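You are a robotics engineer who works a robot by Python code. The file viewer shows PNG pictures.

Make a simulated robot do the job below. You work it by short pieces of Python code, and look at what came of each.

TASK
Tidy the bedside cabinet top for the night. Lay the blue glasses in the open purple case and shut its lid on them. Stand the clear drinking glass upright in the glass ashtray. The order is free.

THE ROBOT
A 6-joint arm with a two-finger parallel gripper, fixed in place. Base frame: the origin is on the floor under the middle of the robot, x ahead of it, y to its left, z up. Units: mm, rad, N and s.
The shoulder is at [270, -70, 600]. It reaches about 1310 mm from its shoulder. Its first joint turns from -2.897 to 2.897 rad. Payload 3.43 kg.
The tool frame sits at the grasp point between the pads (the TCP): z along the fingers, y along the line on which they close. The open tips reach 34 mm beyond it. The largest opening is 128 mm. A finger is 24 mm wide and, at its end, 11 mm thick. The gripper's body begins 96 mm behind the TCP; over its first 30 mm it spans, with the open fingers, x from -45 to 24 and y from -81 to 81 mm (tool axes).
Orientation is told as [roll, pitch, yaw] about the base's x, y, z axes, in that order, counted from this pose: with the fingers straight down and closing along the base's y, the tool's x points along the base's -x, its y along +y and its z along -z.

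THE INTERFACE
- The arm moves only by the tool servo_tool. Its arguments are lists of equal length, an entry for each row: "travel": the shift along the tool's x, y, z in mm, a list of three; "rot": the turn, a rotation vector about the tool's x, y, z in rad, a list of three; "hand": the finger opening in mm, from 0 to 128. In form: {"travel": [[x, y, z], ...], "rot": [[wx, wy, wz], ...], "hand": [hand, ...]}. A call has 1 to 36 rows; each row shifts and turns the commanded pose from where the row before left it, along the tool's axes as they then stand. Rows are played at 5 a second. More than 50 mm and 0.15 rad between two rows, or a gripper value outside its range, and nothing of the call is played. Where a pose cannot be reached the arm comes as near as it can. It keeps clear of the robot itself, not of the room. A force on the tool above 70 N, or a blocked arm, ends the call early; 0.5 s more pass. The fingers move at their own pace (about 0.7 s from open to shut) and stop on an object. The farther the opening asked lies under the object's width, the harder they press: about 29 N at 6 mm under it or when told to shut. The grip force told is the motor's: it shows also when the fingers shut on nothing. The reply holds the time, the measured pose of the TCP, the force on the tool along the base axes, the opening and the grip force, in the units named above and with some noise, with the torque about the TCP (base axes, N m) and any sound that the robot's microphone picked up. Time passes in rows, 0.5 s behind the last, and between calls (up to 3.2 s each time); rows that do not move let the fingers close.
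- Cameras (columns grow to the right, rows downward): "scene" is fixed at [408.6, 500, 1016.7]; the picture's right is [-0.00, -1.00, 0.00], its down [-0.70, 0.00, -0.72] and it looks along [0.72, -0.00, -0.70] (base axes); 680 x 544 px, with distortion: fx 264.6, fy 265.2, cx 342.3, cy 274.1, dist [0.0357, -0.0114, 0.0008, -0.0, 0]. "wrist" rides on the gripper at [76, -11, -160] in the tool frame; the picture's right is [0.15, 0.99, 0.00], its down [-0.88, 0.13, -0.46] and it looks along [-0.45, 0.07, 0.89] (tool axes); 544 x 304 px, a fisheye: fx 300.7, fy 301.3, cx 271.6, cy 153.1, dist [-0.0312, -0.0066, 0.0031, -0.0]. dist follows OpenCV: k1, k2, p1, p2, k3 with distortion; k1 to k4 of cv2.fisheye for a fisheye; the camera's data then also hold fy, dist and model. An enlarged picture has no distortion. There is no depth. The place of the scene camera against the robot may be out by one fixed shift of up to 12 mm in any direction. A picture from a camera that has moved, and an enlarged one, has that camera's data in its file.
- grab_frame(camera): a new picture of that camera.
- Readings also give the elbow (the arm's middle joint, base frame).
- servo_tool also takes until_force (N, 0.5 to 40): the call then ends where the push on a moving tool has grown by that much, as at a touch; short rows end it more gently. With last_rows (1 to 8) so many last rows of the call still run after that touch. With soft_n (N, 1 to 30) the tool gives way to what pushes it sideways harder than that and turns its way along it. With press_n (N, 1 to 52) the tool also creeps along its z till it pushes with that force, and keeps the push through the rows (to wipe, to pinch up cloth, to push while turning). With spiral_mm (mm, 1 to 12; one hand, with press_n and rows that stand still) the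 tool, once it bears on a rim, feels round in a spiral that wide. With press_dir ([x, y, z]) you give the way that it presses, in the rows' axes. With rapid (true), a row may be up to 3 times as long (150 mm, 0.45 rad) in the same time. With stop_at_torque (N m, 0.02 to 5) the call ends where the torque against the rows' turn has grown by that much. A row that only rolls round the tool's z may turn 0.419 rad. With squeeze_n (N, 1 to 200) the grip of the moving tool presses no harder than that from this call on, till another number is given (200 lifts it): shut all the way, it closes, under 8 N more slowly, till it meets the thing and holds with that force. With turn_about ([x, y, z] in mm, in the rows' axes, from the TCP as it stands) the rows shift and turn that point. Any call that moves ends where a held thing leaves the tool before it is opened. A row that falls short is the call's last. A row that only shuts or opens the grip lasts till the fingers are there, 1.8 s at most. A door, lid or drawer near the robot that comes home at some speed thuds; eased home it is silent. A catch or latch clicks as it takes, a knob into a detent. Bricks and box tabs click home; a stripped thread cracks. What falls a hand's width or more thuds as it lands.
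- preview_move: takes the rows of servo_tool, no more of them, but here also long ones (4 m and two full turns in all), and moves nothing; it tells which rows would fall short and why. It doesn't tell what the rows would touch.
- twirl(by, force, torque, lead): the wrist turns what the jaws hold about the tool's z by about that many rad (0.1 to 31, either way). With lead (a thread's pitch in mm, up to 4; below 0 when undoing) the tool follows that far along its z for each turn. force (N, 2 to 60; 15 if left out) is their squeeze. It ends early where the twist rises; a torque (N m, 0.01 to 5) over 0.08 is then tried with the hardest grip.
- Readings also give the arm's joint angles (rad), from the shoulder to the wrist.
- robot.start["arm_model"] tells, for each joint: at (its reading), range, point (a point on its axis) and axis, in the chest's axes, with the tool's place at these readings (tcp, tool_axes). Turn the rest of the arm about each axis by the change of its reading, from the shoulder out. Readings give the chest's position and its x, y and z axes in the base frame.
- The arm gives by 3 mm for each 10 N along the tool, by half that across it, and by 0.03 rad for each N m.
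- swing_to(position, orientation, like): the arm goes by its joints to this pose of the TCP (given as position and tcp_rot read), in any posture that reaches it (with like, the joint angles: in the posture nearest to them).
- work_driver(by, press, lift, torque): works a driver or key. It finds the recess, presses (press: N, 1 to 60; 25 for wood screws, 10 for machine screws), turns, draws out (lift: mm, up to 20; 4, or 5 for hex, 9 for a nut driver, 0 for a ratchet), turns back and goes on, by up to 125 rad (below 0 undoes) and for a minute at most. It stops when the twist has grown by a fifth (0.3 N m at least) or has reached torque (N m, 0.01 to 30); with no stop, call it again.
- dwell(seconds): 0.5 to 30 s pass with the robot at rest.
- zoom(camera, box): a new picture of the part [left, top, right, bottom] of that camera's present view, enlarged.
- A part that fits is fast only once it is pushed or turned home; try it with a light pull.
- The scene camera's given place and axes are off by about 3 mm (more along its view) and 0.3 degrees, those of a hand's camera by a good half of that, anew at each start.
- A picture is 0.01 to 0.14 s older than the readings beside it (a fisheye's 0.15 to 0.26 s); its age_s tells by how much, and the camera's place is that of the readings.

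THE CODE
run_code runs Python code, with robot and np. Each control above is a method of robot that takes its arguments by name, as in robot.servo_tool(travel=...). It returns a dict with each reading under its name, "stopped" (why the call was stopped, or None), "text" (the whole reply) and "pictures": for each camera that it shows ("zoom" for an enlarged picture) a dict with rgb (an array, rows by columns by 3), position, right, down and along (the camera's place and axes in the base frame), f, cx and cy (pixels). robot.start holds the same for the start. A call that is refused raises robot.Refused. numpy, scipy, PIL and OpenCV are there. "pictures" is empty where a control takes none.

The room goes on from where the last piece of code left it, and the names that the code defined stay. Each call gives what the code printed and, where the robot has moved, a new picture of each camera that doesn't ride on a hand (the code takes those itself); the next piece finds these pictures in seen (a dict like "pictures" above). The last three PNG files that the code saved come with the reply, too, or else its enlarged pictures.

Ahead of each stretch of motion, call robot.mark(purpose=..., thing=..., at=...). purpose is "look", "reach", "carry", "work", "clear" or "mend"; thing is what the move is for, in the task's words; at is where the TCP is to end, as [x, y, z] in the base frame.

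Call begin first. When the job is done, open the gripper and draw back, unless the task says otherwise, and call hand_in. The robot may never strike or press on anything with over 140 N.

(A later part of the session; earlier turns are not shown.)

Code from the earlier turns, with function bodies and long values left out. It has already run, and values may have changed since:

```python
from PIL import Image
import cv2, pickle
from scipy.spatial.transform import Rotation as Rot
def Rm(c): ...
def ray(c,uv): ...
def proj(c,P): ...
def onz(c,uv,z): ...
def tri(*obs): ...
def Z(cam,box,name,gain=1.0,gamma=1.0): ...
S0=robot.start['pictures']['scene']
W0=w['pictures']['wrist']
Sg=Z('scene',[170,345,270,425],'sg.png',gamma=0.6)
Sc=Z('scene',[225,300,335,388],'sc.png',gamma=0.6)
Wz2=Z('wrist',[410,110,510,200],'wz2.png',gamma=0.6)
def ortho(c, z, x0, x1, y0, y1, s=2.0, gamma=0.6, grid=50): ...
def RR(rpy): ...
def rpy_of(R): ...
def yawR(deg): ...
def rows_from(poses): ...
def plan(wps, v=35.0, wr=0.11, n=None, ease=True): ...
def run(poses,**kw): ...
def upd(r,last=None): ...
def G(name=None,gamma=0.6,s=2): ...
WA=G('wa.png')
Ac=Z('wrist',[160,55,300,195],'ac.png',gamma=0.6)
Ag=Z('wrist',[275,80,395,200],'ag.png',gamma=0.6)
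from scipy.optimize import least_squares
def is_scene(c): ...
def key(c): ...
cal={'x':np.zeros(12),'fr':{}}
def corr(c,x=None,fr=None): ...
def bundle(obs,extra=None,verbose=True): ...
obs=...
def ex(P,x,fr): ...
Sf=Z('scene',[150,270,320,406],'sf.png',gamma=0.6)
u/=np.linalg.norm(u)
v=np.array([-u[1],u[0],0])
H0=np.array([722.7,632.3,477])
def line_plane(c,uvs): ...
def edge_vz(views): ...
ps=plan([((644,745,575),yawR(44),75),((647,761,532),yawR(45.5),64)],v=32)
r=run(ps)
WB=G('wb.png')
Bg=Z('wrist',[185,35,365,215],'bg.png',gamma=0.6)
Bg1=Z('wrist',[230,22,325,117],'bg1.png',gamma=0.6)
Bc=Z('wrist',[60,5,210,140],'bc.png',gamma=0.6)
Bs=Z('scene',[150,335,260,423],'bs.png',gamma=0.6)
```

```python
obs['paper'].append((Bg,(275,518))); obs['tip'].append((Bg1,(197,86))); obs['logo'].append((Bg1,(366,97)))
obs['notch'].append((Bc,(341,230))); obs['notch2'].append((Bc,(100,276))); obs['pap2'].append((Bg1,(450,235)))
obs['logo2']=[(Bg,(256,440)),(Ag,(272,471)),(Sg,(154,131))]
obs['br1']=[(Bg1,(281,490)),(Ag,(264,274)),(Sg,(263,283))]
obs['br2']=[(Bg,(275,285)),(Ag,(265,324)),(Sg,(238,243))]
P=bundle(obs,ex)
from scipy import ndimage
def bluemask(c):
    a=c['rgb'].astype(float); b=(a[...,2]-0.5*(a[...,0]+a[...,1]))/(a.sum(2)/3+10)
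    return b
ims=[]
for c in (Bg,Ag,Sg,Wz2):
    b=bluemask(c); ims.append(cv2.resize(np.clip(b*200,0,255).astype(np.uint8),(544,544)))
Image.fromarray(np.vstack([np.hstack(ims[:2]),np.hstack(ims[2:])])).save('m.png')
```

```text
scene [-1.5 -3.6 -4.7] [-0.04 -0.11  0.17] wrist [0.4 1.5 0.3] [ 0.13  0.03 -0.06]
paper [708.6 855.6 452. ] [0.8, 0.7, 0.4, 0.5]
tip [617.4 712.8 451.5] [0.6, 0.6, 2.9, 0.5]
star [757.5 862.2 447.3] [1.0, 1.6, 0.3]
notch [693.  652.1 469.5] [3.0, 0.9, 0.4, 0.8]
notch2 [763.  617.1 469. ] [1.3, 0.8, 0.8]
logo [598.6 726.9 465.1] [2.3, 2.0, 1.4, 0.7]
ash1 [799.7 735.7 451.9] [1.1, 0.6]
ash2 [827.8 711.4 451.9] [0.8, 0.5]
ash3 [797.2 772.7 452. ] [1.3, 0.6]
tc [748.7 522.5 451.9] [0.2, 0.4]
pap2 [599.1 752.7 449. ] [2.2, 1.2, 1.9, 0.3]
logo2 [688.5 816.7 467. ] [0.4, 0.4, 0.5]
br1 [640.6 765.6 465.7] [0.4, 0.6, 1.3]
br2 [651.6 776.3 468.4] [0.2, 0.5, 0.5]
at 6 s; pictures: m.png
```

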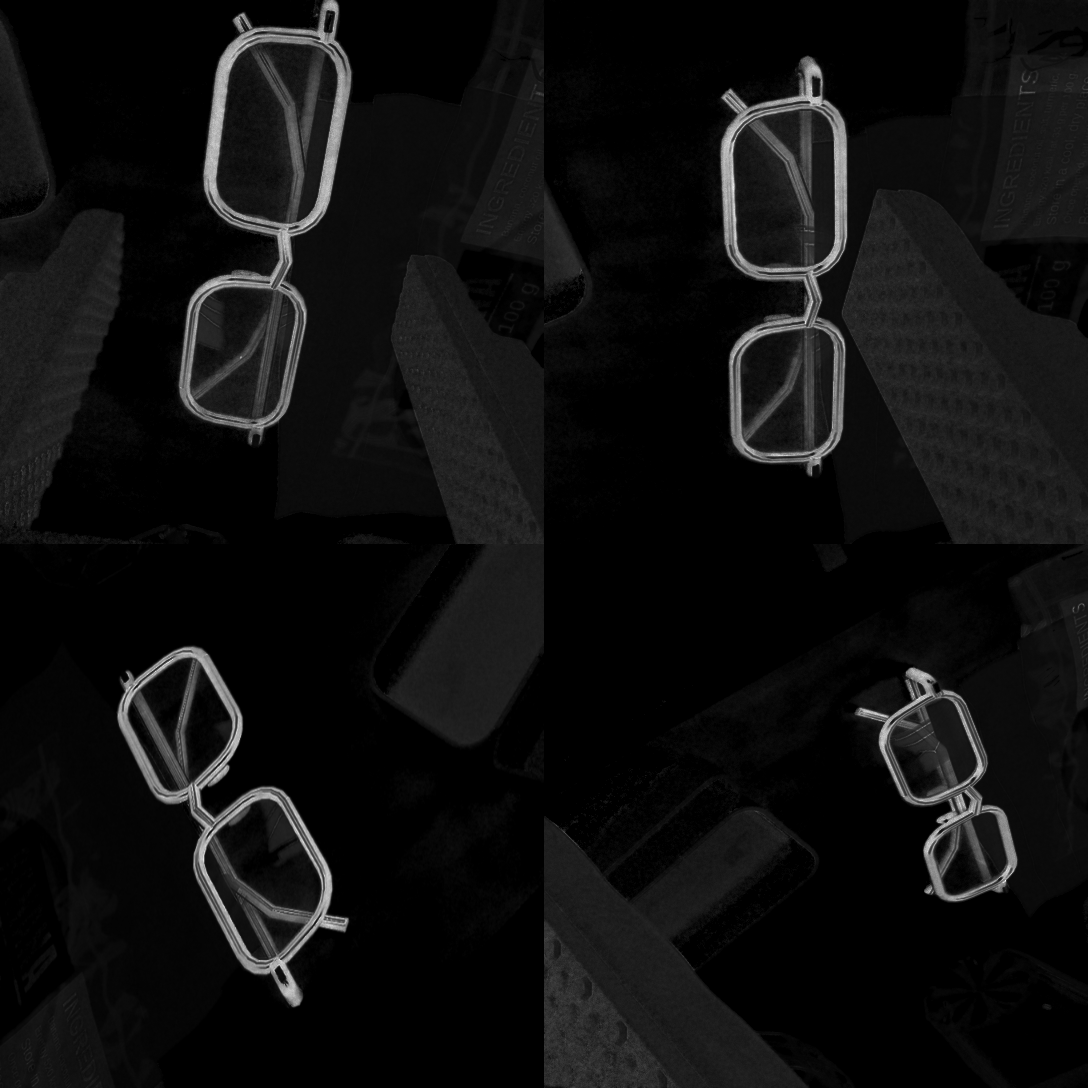

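```python
rB=r
def tool_pts(r,pts): return np.array(r['position'])+np.array(pts,float)@RR(r['tcp_rot']).T
def finger_box(r,w,s):
    return tool_pts(r,[(12,s*w/2,34),(12,s*(w/2+11),34),(-12,s*(w/2+11),34),(-12,s*w/2,34),(12,s*w/2,34),(12,s*w/2,-30)])
def draw(c,polys,name,gamma=0.6,s=1,col=(0,255,0),raw=False):
    im=((c['rgb']/255.)**gamma*255).astype(np.uint8)
    im=cv2.resize(im,None,fx=s,fy=s,interpolation=cv2.INTER_CUBIC)
    for pl in polys:
        uv=(np.atleast_2d(proj(c if raw else corr(c),pl))+0.5)*s-0.5
        cv2.polylines(im,[(uv*16).astype(np.int32)],False,col,1,cv2.LINE_AA,4)
    if name: Image.fromarray(im).save(name)
    return im
Bf1=Z('wrist',[305,105,355,155],'x.png'); Bf2=Z('wrist',[185,90,235,140],'x.png')
a=draw(Bf1,[finger_box(r,64,1)],None); b=draw(Bf2,[finger_box(r,64,-1)],None)
Image.fromarray(np.hstack([b,a])).save('f1.png')
draw(Bs,[finger_box(r,64,1),finger_box(r,64,-1)],'f2.png',s=2)
```

```text
at 6 s; pictures: x.png, f1.png, f2.png
```

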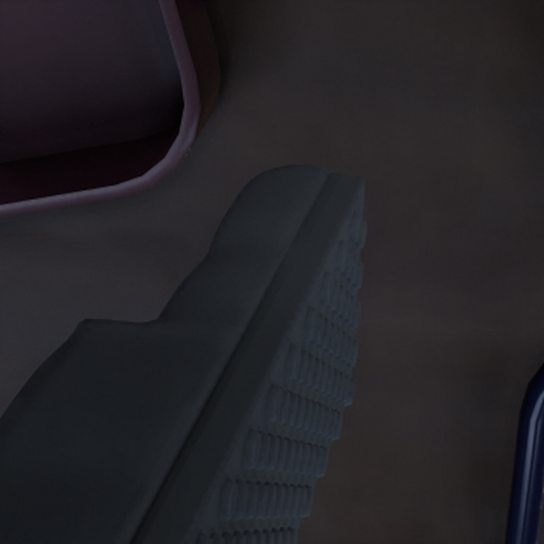

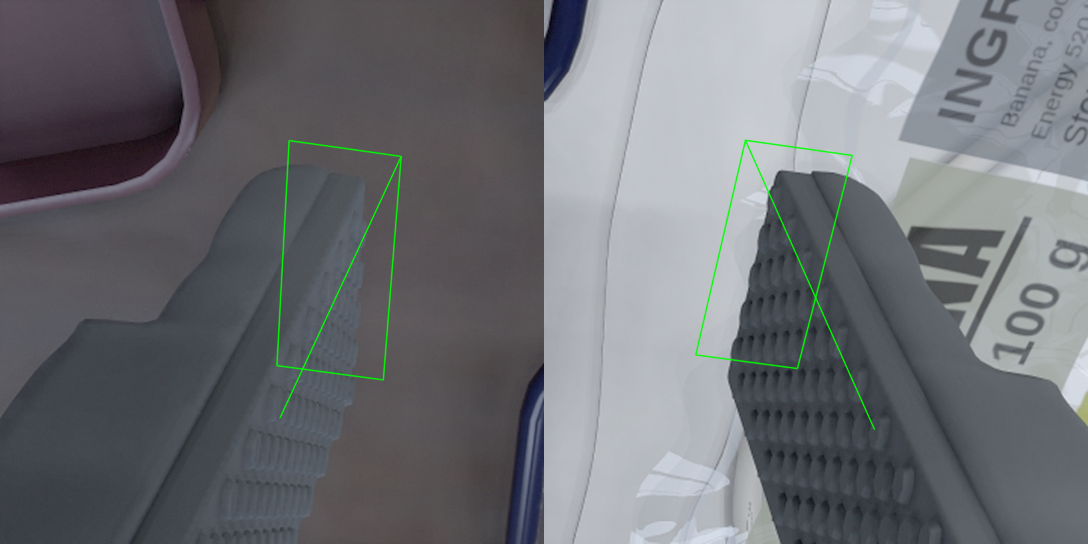

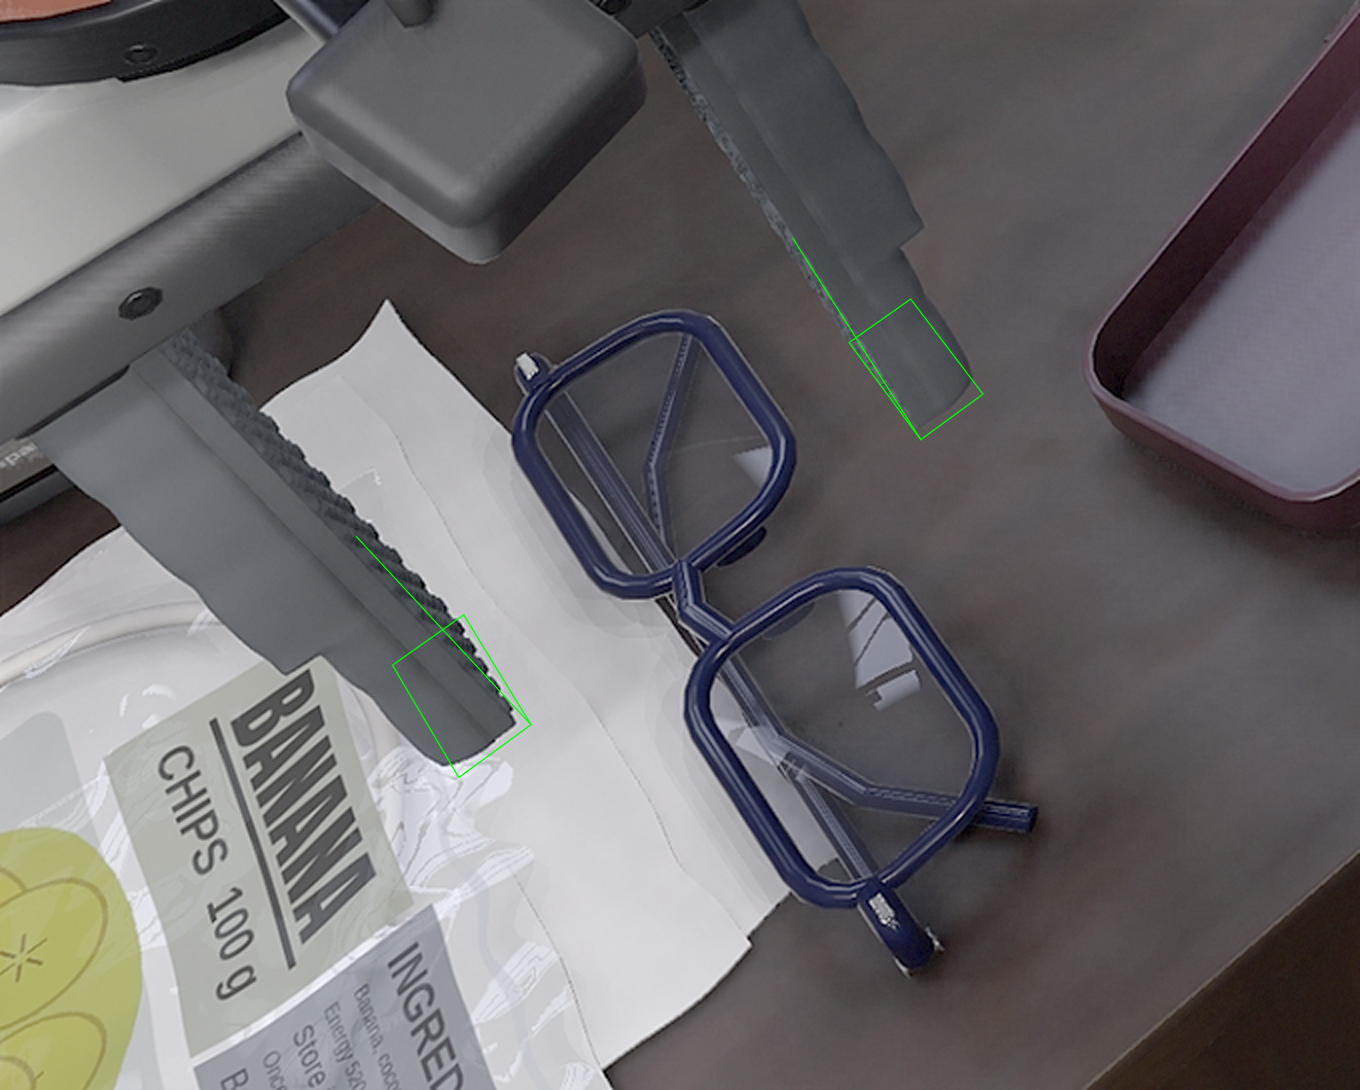

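```python
Bk1=Z('wrist',[75,165,195,285],'k1.png',gamma=0.6); Bk2=Z('wrist',[365,190,485,300],'k2.png',gamma=0.6)
Bk3=Z('scene',[105,305,235,409],'k3.png',gamma=0.6)
```

```text
at 6 s; pictures: k1.png, k2.png, k3.png
```

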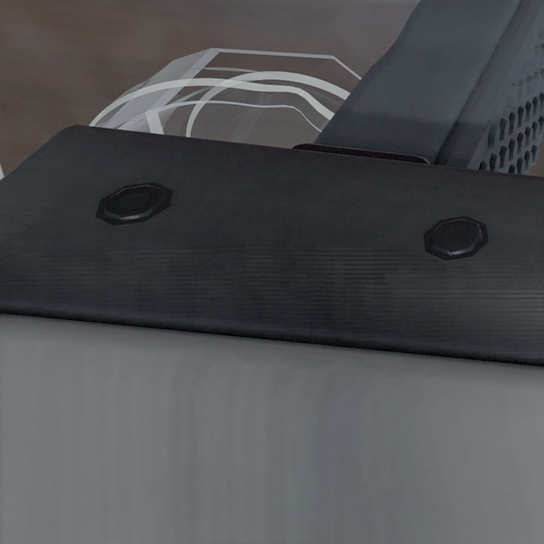

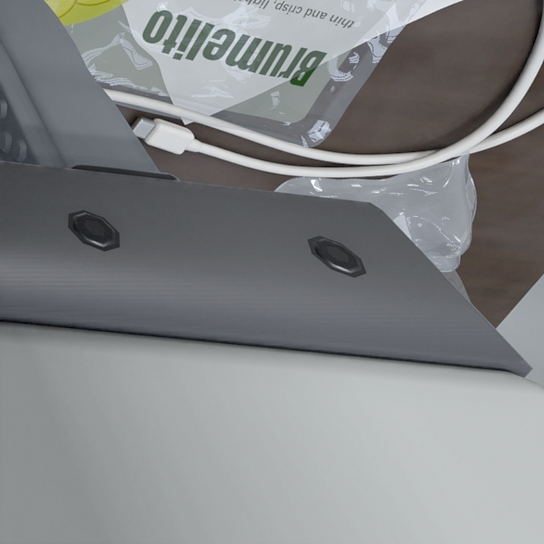

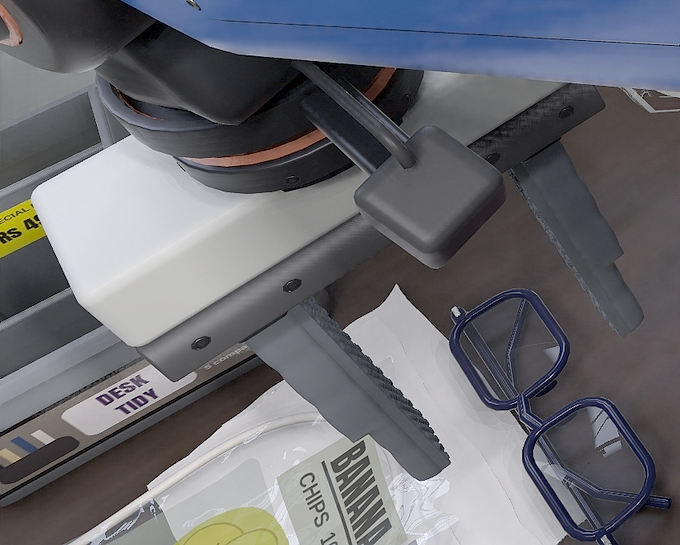

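```python
obs['ash1'].append((Bk1,(333,56))); obs['ash2'].append((Bk1,(213,48)))
reads=[(W0,robot.start['position'],robot.start['tcp_rot']),(WA,[632,651,644.8],np.radians([-.2,.2,30.8])),(WB,rB['position'],rB['tcp_rot'])]
mt=[];mr=[]
for c,p,e in reads:
    R=RR(e); mt.append(R.T@(c['position']-p)); u_,_,vt=np.linalg.svd(Rm(c)@R); mr.append(u_@vt); print(mt[-1].round(1),Rot.from_matrix(mr[-1]).as_rotvec().round(4))
MT=np.mean(mt,0); MR=Rot.from_matrix(np.array(mr)).mean().as_matrix()
def tool_of(c,fr=None):
    c2=corr(c,np.zeros(12),fr); R=Rm(c2).T@MR; return c2['position']-R@MT,R
sobs=[(WB,Bk1,3,(134,203)),(WB,Bk1,2,(456,238)),(WB,Bk2,1,(94,231)),(WB,Bk2,0,(337,257)),
 (WB,Bk3,0,(201,343)),(WB,Bk3,1,(292,286)),(WB,Bk3,2,(493,158)),(WB,Bk3,3,(567,112)),
 (WA,Sf,0,(102,237)),(WA,Sf,1,(192,201)),(WA,Sf,3,(463,92))]+[(W0,S0,i,(370+a/5-.4,270+b/5-.4)) for i,(a,b) in enumerate([(351,237),(478,238),(787,240),(915,238)])]
obs['screw']=None; del obs['screw']
def bundle(obs,extra=None,verbose=True):
    names=list(obs); fk=sorted({key(c) for o in obs.values() for c,_ in o if not is_scene(c)})
    P0=np.array([tri(*obs[n])[0] for n in names]).ravel()
    sig=np.r_[[7]*3,[0.004]*3,[1.5]*3,[0.003]*3]
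    def un(v): return v[:12],{k:v[12+6*i:18+6*i] for i,k in enumerate(fk)},dict(zip(names,v[12+6*len(fk):-4].reshape(-1,3))),v[-4:]
    def scr(x,fr,q):
        r=[]
        for wv,c,i,uv in sobs:
            p,R=tool_of(wv,fr); pt=p+R@np.array([q[0],[q[1],q[2],-q[2],-q[1]][i],q[3]])
            r.append((proj(corr(c,x,fr),pt)-uv)/(0.7 if c is S0 else 1.5 if is_scene(c) else 3))
        return r
    def res(v):
        x,fr,P,q=un(v); r=[x/sig]+[e/np.r_[[0.3]*3,[0.001]*3] for e in fr.values()]+scr(x,fr,q)
        for n in names:
            for c,uv in obs[n]:
                r.append((proj(corr(c,x,fr),P[n])-uv)/1.5)
        if extra: r.append(np.array(extra(P,x,fr)))
        return np.concatenate(r)
    s=least_squares(res,np.r_[np.zeros(12+6*len(fk)),P0,24,58,33,-105],x_scale='jac',loss='soft_l1')
    x,fr,P,q=un(s.x); cal['x']=x; cal['fr']=fr
    sd=np.sqrt(np.diag(np.linalg.inv(s.jac.T@s.jac))); _,_,SD,_=un(sd)
    if verbose:
        print('scene',x[:3].round(1),np.degrees(x[3:6]).round(2),'wrist',x[6:9].round(1),np.degrees(x[9:]).round(2),'screw',q.round(1))
        print([float(np.linalg.norm(a).round(1)) for a in scr(x,fr,q)])
        for n in names: print(n,P[n].round(1),SD[n].round(1),[float(np.linalg.norm(proj(corr(c),P[n])-uv).round(1)) for c,uv in obs[n]])
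    return P
P=bundle(obs)
```

```text
[  76.    -8.7 -159.2] [ 0.3902  0.3373 -1.3945]
[  77.1  -12.6 -160.7] [ 0.3908  0.3368 -1.3954]
[  74.4  -11.2 -160.4] [ 0.3876  0.3359 -1.3964]
scene [ 2.3 -2.1 -7.4] [ 0.09 -0.11  0.06] wrist [-0.9  0.8  0. ] [ 0.32 -0.11 -0.11] screw [  22.8   53.3   29.3 -107. ]
[0.2, 0.3, 0.3, 0.1, 0.7, 1.0, 0.6, 0.4, 0.4, 0.4, 0.7, 0.3, 0.3, 0.6, 0.4]
paper [707.2 852.1 457.5] [1.6 2.1 2.6] [0.2, 1.3, 0.4, 0.9]
tip [617.9 712.1 454.4] [1.2 1.2 2. ] [0.2, 1.1, 2.5, 0.5]
star [755.6 858.6 452.9] [1.9 2.2 2.7] [0.2, 1.6, 1.0]
notch [692.9 652.1 471.5] [1.5 1.1 1.9] [2.2, 1.3, 0.8, 0.4]
notch2 [762.4 617.4 470.8] [1.9 1.2 2.3] [2.2, 1.3, 1.4]
logo [599.3 726.  468.4] [1.2 1.2 1.9] [0.8, 2.9, 0.8, 0.6]
ash1 [800.4 735.9 451.8] [2.2 1.6 2.7] [1.6, 0.4, 0.4]
ash2 [829.  712.  450.7] [2.2 1.5 2.5] [1.7, 0.4, 0.7]
ash3 [791.8 768.4 461.1] [12.5  9.  18.3] [1.3, 0.6]
tc [747.2 523.8 455.8] [2.3 1.1 3.2] [0.4, 1.1]
pap2 [599.7 751.5 452.5] [1.2 1.3 2.1] [3.1, 2.0, 1.2, 0.5]
logo2 [687.3 813.7 472.5] [2.1 2.6 4.1] [0.8, 0.6, 0.3]
br1 [640.5 763.8 470.2] [1.3 1.4 2.5] [0.4, 0.8, 1.2]
br2 [651.2 774.2 473.2] [1.4 1.7 2.9] [0.2, 0.4, 0.4]
at 6 s; pictures: none, as the robot has not moved
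```

```python
from scipy.optimize import minimize
def rrect(a,b,r,n=10):
    pts=[]
    for sx,sy,a0 in [(1,1,0),(-1,1,90),(-1,-1,180),(1,-1,270)]:
        t=np.radians(a0+np.linspace(0,90,n)); pts+=list(np.c_[sx*(a-r)+r*np.cos(t),sy*(b-r)+r*np.sin(t)])
    pts=np.array(pts+[pts[0]]); s=np.r_[0,np.cumsum(np.linalg.norm(np.diff(pts,axis=0),axis=1))]
    ss=np.linspace(0,s[-1],120); return np.c_[np.interp(ss,s,pts[:,0]),np.interp(ss,s,pts[:,1])]
def gl_model(q):
    c=q[:3]; R=Rot.from_euler('xyz',np.radians(q[3:6])).as_matrix(); a,b,r,d,wrap=q[6:11]
    out=[]
    for s in (-1,1):
        p=rrect(a,b,r); x=p[:,0]+s*d
        out.append(c+np.c_[x,p[:,1],-wrap*(x/60)**2]@R.T)
    return out
def prep(c,sg):
    m=(bluemask(c)>0.25).astype(np.uint8); m=cv2.morphologyEx(m,cv2.MORPH_CLOSE,np.ones((5,5),np.uint8))
    return corr(c),ndimage.gaussian_filter(m.astype(float),sg)
def fit_gl(q0,views):
    def cost(q):
        M=np.vstack(gl_model(q)); return -sum(ndimage.map_coordinates(m,proj(c,M)[:,::-1].T,order=1).mean() for c,m in views)
    return minimize(cost,q0,method='Powell',options=dict(xtol=1e-2,ftol=1e-6))
q=np.array([650,765,469,0,0,45,25,17,12,32,1.])
for sg in (7,4):
    views=[prep(c,sg) for c in (Bg,Ag,Sg,Wz2)]
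    def cost(q):
        M=np.vstack(gl_model(q)); return -sum(ndimage.map_coordinates(m,proj(c,M)[:,::-1].T,order=1).mean() for c,m in views)
    s=minimize(cost,q,method='BFGS',options=dict(eps=0.02)); q=s.x; print(q.round(1),s.fun)
GQ=q
ims=[cv2.resize(draw(c,gl_model(q),None),(544,544)) for c in (Bg,Ag,Sg,Wz2)]
Image.fromarray(np.vstack([np.hstack(ims[:2]),np.hstack(ims[2:])])).save('m.png')
```

```text
[ 6.499e+02  7.639e+02  4.712e+02 -0.000e+00 -2.000e-01  4.510e+01
  2.480e+01  1.580e+01  1.210e+01  3.320e+01  4.000e+00] -2.6567259583417115
[ 6.499e+02  7.639e+02  4.712e+02  1.000e-01 -2.000e-01  4.510e+01
  2.480e+01  1.580e+01  1.140e+01  3.330e+01  3.900e+00] -3.5040033257026564
at 6 s; pictures: m.png
```

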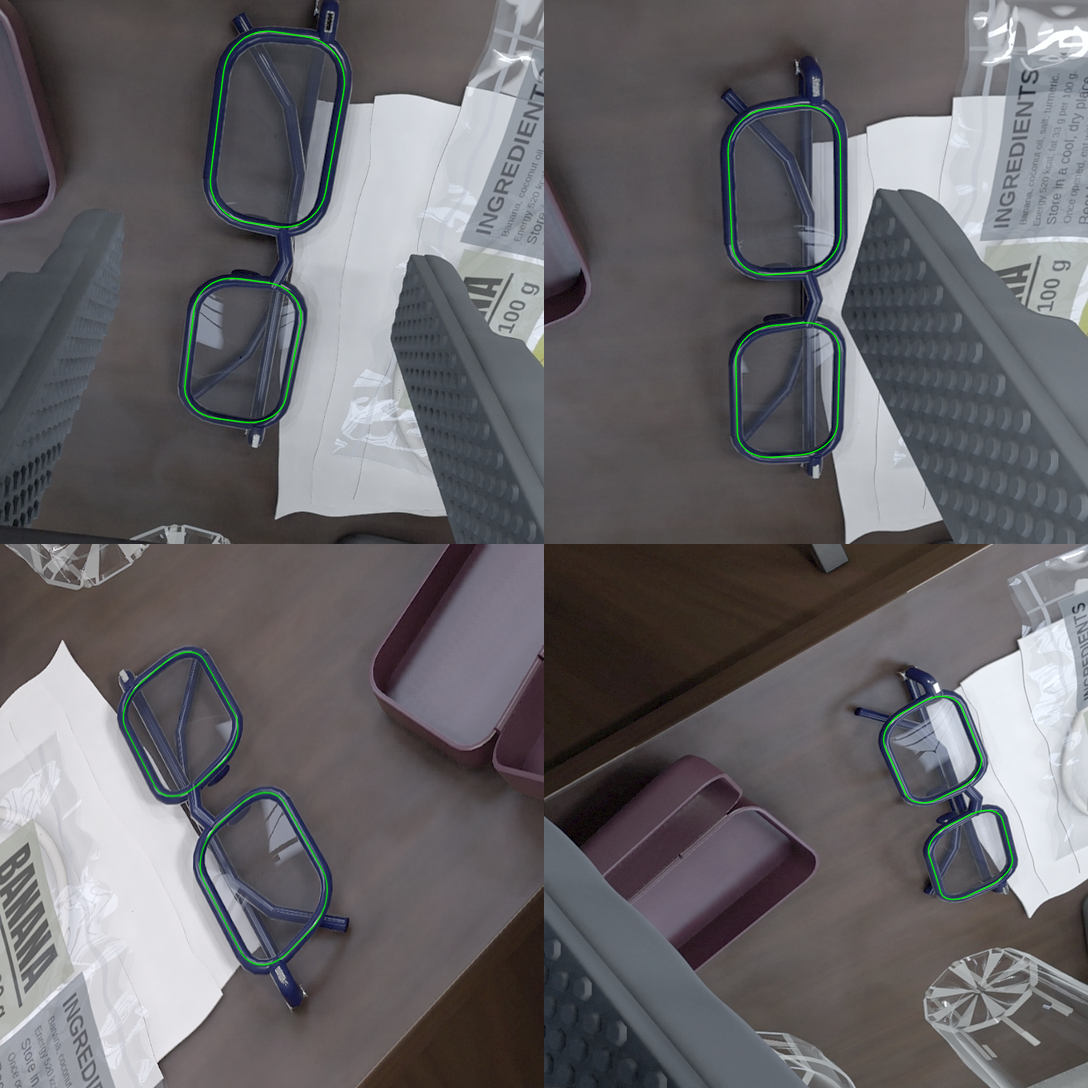

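```python
robot.mark(purpose='reach',thing='blue glasses',at=[650,764,498.5])
ps=plan([((649.7,763.6,512),yawR(45.1),54),((649.9,763.9,498.5),yawR(45.1),48)],v=11)
ps+= [(ps[-1][0],ps[-1][1],0)]
print(len(ps))
r=run(ps,squeeze_n=8)
WC=G('wc.png')
Cs=Z('scene',[160,335,260,415],'cs.png',gamma=0.6)
Cg=Z('wrist',[180,15,370,205],'cg.png',gamma=0.6)
```

```text
5
t 8.7 pos [649.8, 765.4, 500.8] rpy [-0.1  0.2 45. ] F [0.7, -0.6, 0.8] M [-0.01, 0.01, -0.01] w 26.9 g 5.9 stop None
  err [-0.1  1.5  2.3]
   joint angles: [-1.143, 0.857, 0.0, 1.194, -0.002, 1.091, 0.36]
   joints allow a turn about the tool's z of: [2.618, -3.316]
at 9 s; pictures: scene, wc.png, cs.png, cg.png
```

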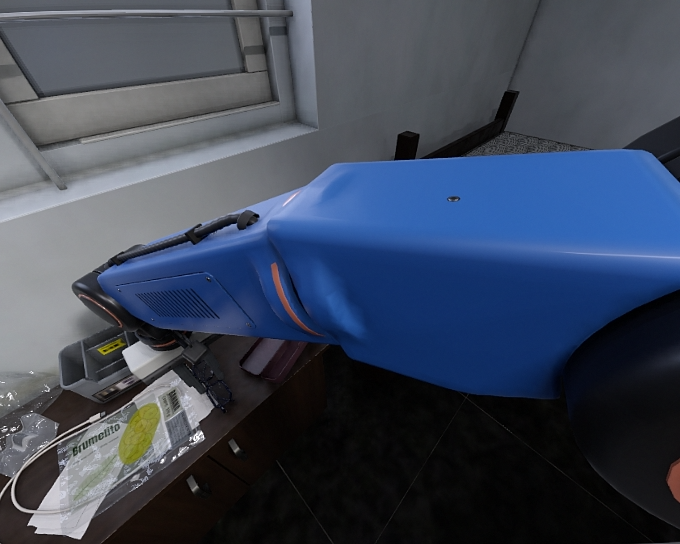

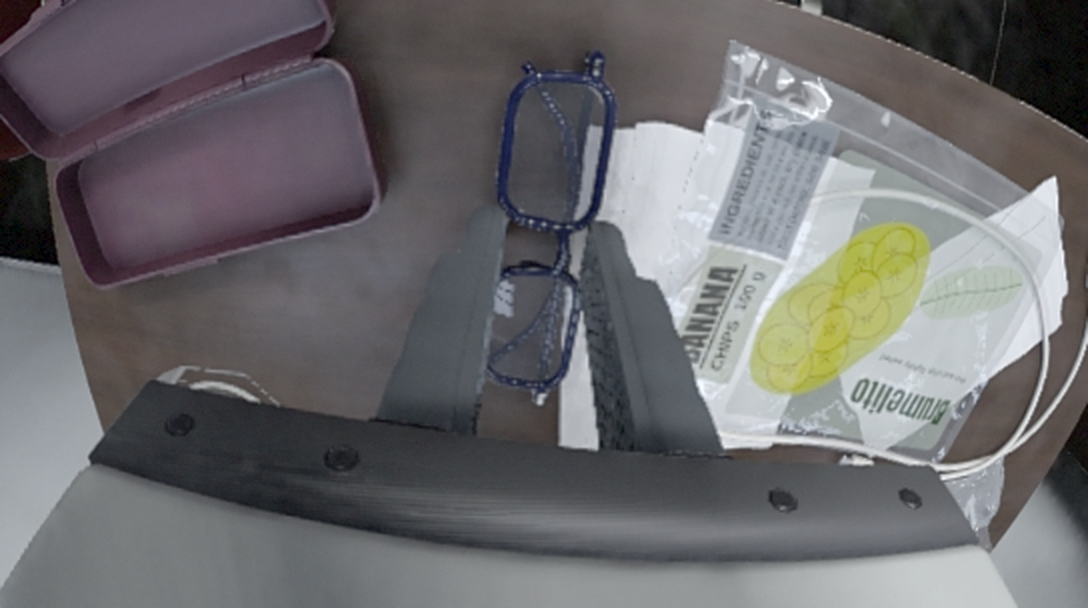

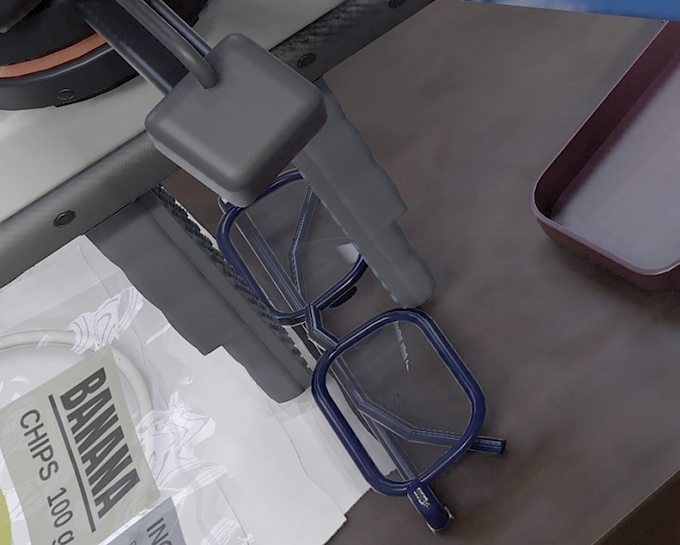

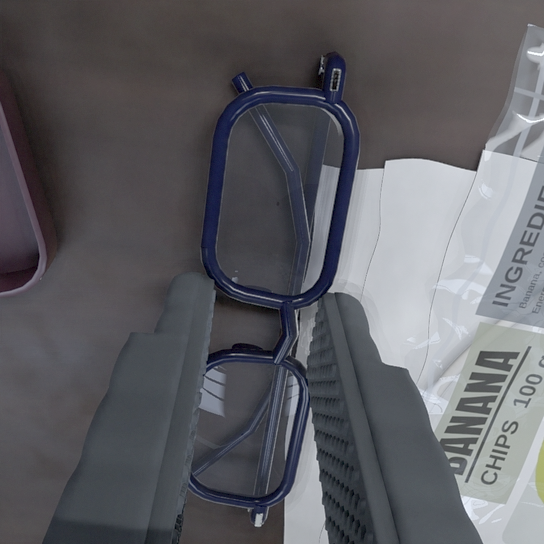

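```python
rC=r
Cc=Z('wrist',[15,10,205,160],'cc.png',gamma=0.6)
print(tool_of(WC)[0], np.degrees(rpy_of(tool_of(WC)[1])), tool_of(WB)[0])
def case_rim(q,off=0,dz=0):
    c=np.array(q[:3])+[0,0,dz]; R=Rot.from_euler('z',np.radians(q[3])).as_matrix(); p=rrect(q[4]+off,q[5]+off,q[6]+off)
    return c+np.c_[p,np.zeros(len(p))]@R.T
Image.fromarray(ortho(corr(Bc),471,640,830,580,730,s=4,grid=20)).save('o1.png')
Image.fromarray(ortho(corr(Sc),471,640,830,580,730,s=4,grid=20)).save('o2.png')
```

```text
[649.36803678 763.99378429 500.2586974 ] [-0.19096359  0.1478315  45.07834064] [646.39393346 760.86343867 532.15995381]
at 9 s; pictures: cc.png, o1.png, o2.png
```

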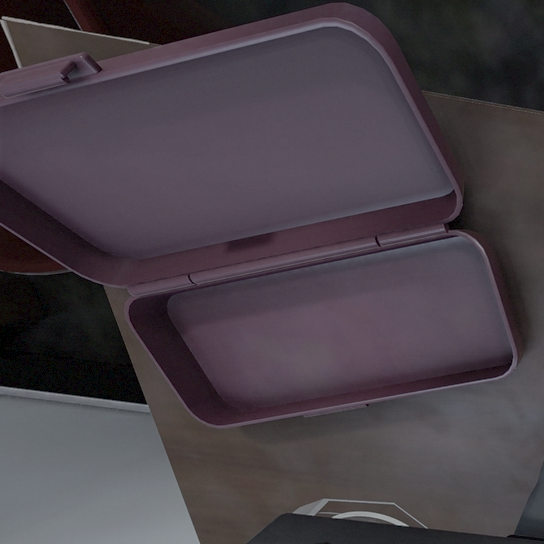

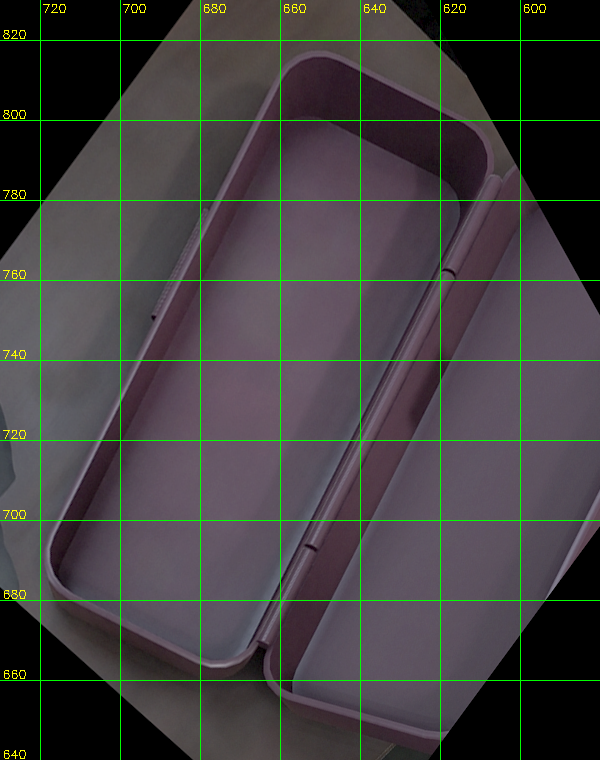

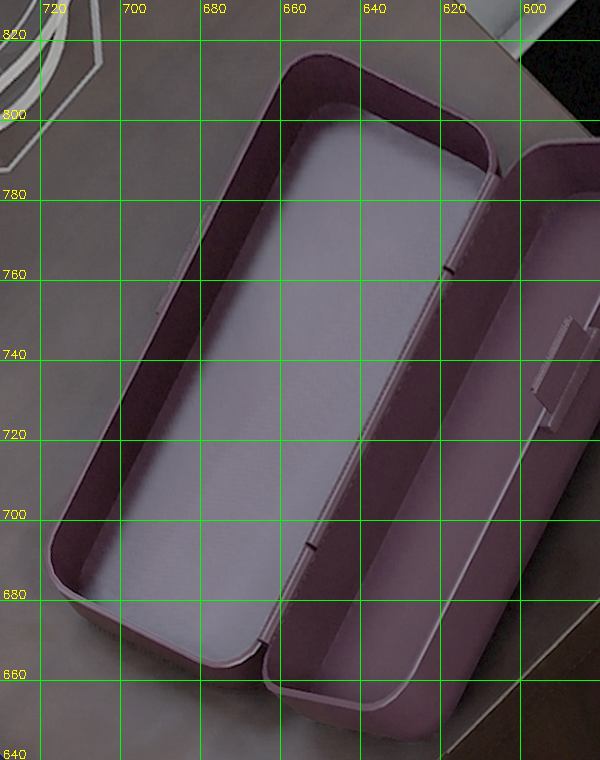

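```python
CY=-26.25; u=np.array([np.cos(np.radians(CY)),np.sin(np.radians(CY)),0]); v=np.array([-u[1],u[0],0]); ez=np.array([0,0,1.])
CC=np.array([740.3,663.3,471]); CQ=[740.3,663.3,471,CY,75.7,29.05,12]
robot.mark(purpose='carry',thing='blue glasses',at=[740,663,503])
ps=plan([((651,762,522),yawR(44),0),((665,745,545),yawR(33),0),((728,677,545),yawR(-17),0),((740.3,663.3,528),yawR(CY),0)],v=24,wr=0.11)
print(len(ps)); print(robot.preview_move(**rows_from(ps))['text'])
r=run(ps)
WD=G('wd.png')
Dg=Z('wrist',[175,10,375,210],'x.png',gamma=0.6)
draw(Dg,[case_rim(CQ)],'dg.png',s=2)
Ds=Z('scene',[215,290,345,394],'ds.png',gamma=0.6)
print(tool_of(WD)[0], np.degrees(rpy_of(tool_of(WD)[1])))
```

```text
16
every row is in reach
t 12.4 pos [741.3, 664.0, 529.1] rpy [ -0.2   0.1 -26.1] F [-0.6, -0.4, 0.8] M [0.03, -0.04, 0.01] w 26.9 g 5.2 stop None
  err [1.  0.7 1.1]
   joint angles: [-1.0, 0.754, 0.0, 1.335, 0.0, 1.054, 1.454]
   joints allow a turn about the tool's z of: [1.396, -4.363]
[740.55533107 664.59208064 529.09086015] [ -0.14823535   0.12928254 -25.9129316 ]
at 12 s; pictures: scene, x.png, dg.png, ds.png
```

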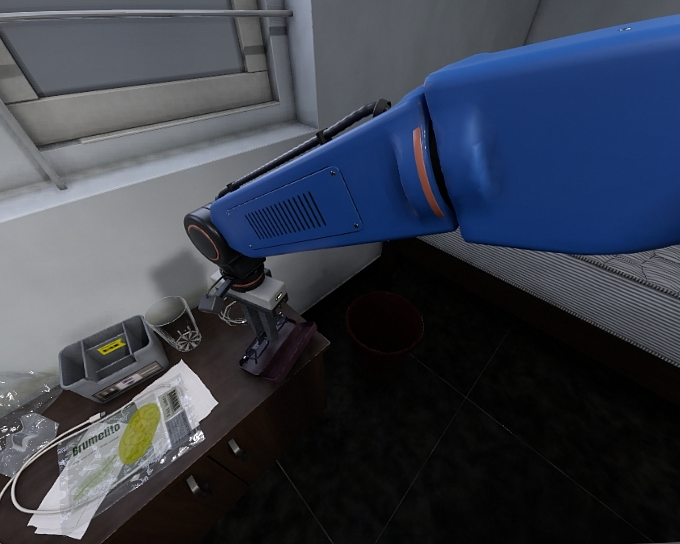

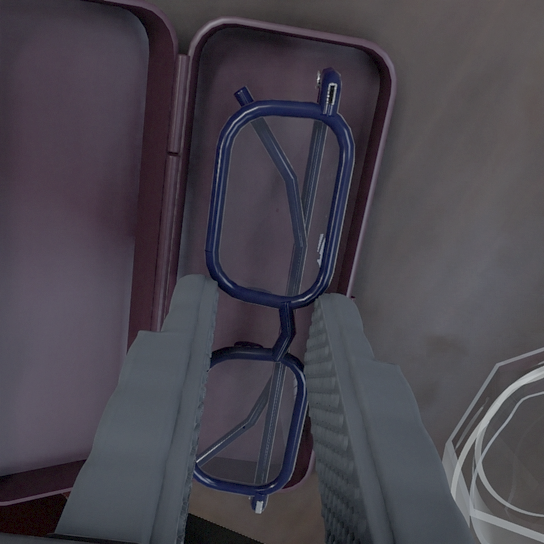

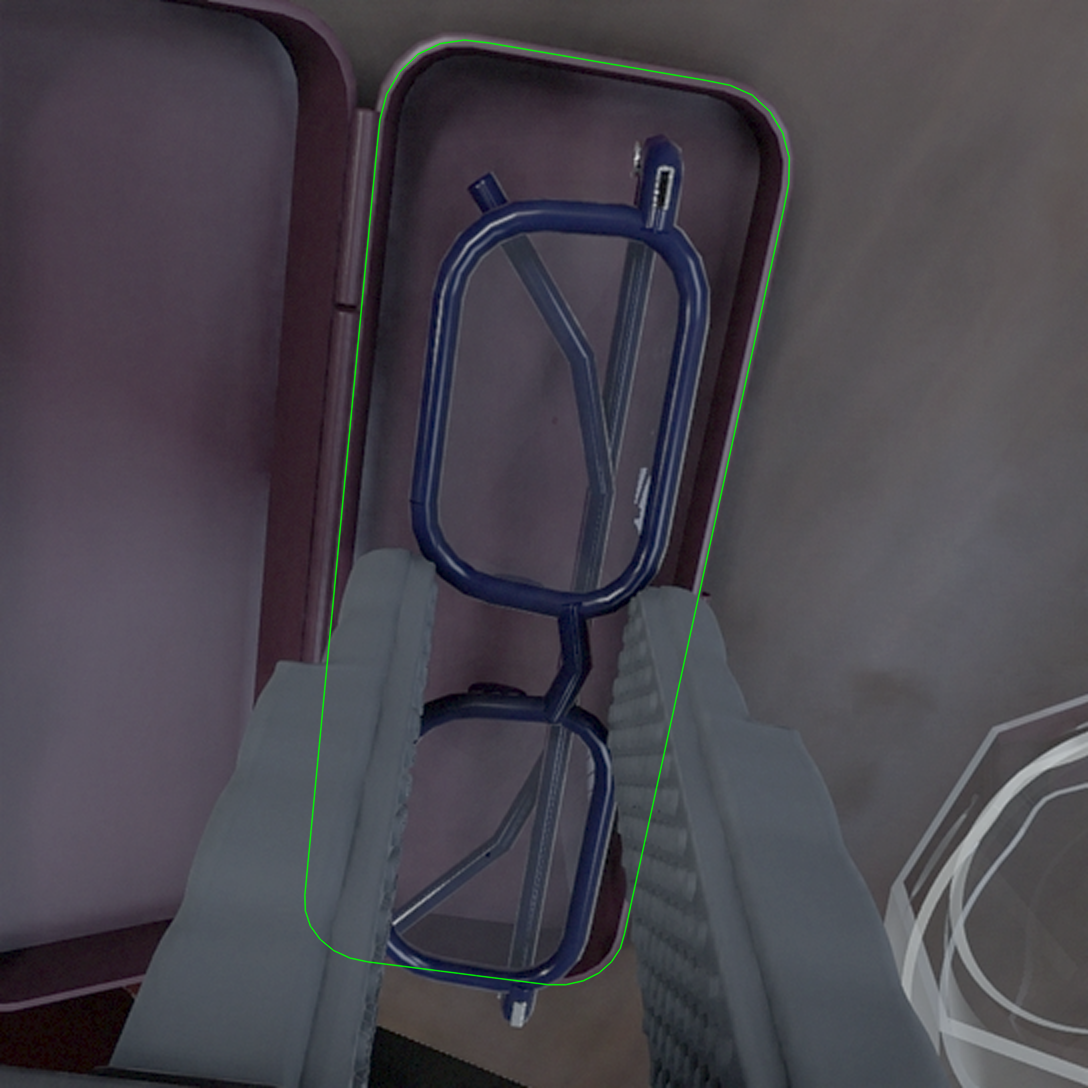

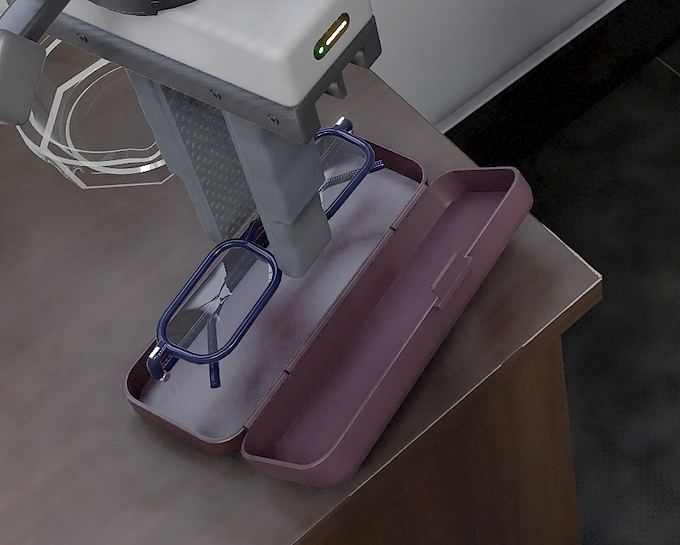

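```python
rD=r
Da=Z('wrist',[300,100,440,230],'da.png',gamma=0.6)
Dl=Z('wrist',[120,5,300,205],'dl.png',gamma=0.6)
def fit_pose(q0,cams):
    q=q0.copy()
    for sg in (7,4):
        views=[prep(c,sg) for c in cams]
        def cost(p):
            M=np.vstack(gl_model(np.r_[p,GQ[6:]])); return -sum(ndimage.map_coordinates(m,proj(c,M)[:,::-1].T,order=1).mean() for c,m in views)
        s=minimize(cost,q[:6],method='BFGS',options=dict(eps=0.02)); q=np.r_[s.x,GQ[6:]]
    return q,s.fun
np.set_printoptions(suppress=True)
q,f=fit_pose(np.r_[740.5,664.5,500,0,0,CY,GQ[6:]],[Dg,Ds]); print(q.round(1),f,'u,v off',(q[:3]-CC)@u,(q[:3]-CC)@v)
ims=[cv2.resize(draw(c,gl_model(q)+[case_rim(CQ)],None),(544,544)) for c in (Dg,Ds)]
Image.fromarray(np.hstack(ims)).save('m.png')
print('tips',[( (onz(corr(Dg),np.array(p)/2,496)-CC)@v).round(1) for p in [(434,566),(352,560),(634,592),(706,600)]])
```

```text
[741.  663.5 499.2  -0.3  -0.8 -25.7  24.8  15.8  11.4  33.3   3.9] -1.3530269065936935 u,v off 0.5499529778251891 0.4978686733824333
tips [np.float64(-13.2), np.float64(-24.7), np.float64(15.5), np.float64(25.9)]
at 12 s; pictures: da.png, dl.png, m.png
```

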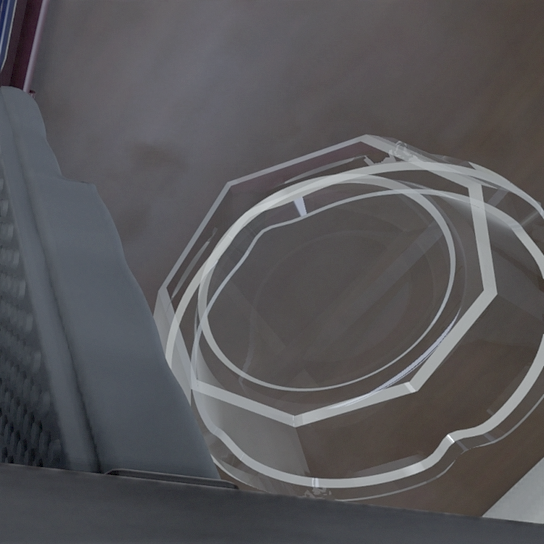

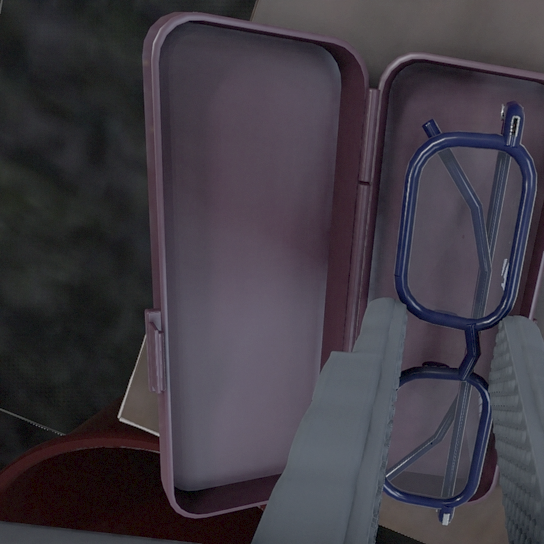

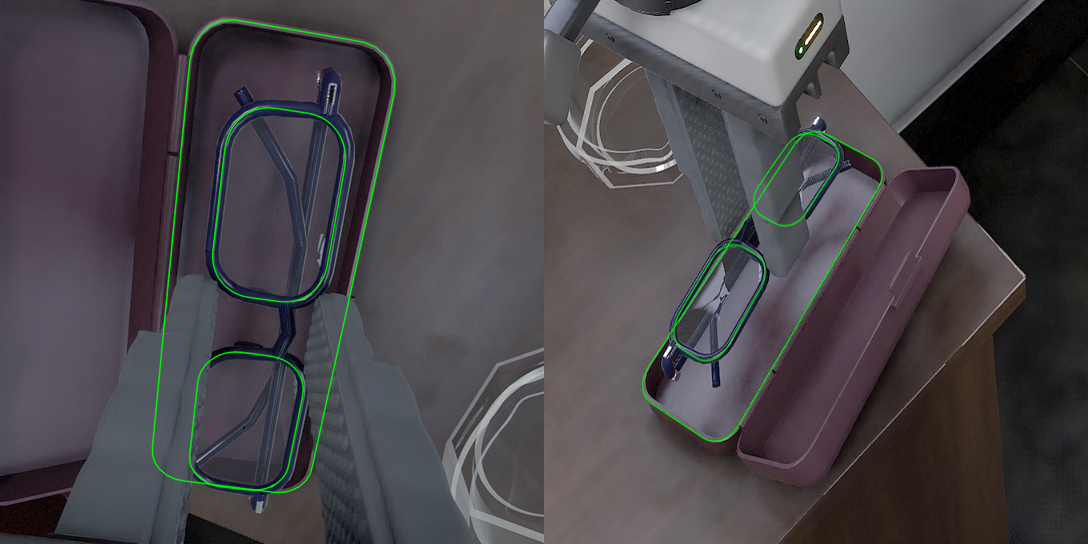

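```python
H0=CC-31.5*v
def lid_pt(th,rad,dep,uu=0.):
    t=np.radians(th); return H0+uu*u+rad*(np.cos(t)*v+np.sin(t)*ez)+dep*(-np.sin(t)*v+np.cos(t)*ez)
def lid_ring(th,dep,off=0):
    p=rrect(75.7+off,29.05+off,12+off); return np.array([lid_pt(th,31.5+b,dep,a) for a,b in p])
for nme,vw in dict(lidedge=[(Dl,(160,240)),(Sc,(400,372)),(Ac,(240,135))],hinge=[(Dl,(363,183)),(Sc,(277,377)),(Bc,(341,230)),(Ac,(324,254))]).items():
    e=edge_vz(vw); print(nme,e.round(1),np.hypot(*e).round(1),np.degrees(np.arctan2(e[1],e[0])).round(1))
ims=[cv2.resize(draw(c,[lid_ring(149,0),lid_ring(149,15),lid_ring(149,19,-2)],None),(544,544)) for c in (Dl,Sc,Ac,Wz2)]
Image.fromarray(np.vstack([np.hstack(ims[:2]),np.hstack(ims[2:])])).save('m.png')
robot.mark(purpose='carry',thing='blue glasses',at=[740,663,502])
tgt=np.array([740.3,663.3,502.])-0.6*v-0.4*u
ps=plan([(tgt+[0,0,12],yawR(CY-0.3),0),(tgt,yawR(CY-0.3),0)],v=5)
r=run(ps,until_force=2.5)
WE=G()
Eg=Z('wrist',[175,10,375,210],'eg.png',gamma=0.6)
Es=Z('scene',[215,290,345,394],'es.png',gamma=0.6)
print(tool_of(WE)[0], np.degrees(rpy_of(tool_of(WE)[1])))
```

```text
lidedge [-50.4  32.1] 59.7 147.5
hinge [0.3 1. ] 1.1 72.7
t 14.2 pos [738.9, 663.4, 503.5] rpy [ -0.2   0.1 -26.5] F [-0.2, -0.5, 0.3] M [0.03, 0.04, 0.02] w 26.9 g 5.3 stop None
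  err [-0.8  0.5  1.5]
   joint angles: [-1.002, 0.775, 0.0, 1.353, 0.0, 1.018, 1.463]
   joints allow a turn about the tool's z of: [1.396, -4.363]
[739.53931672 663.75410731 504.73425367] [ -0.2642921    0.08060582 -26.3776326 ]
at 14 s; pictures: scene, m.png, eg.png, es.png
```

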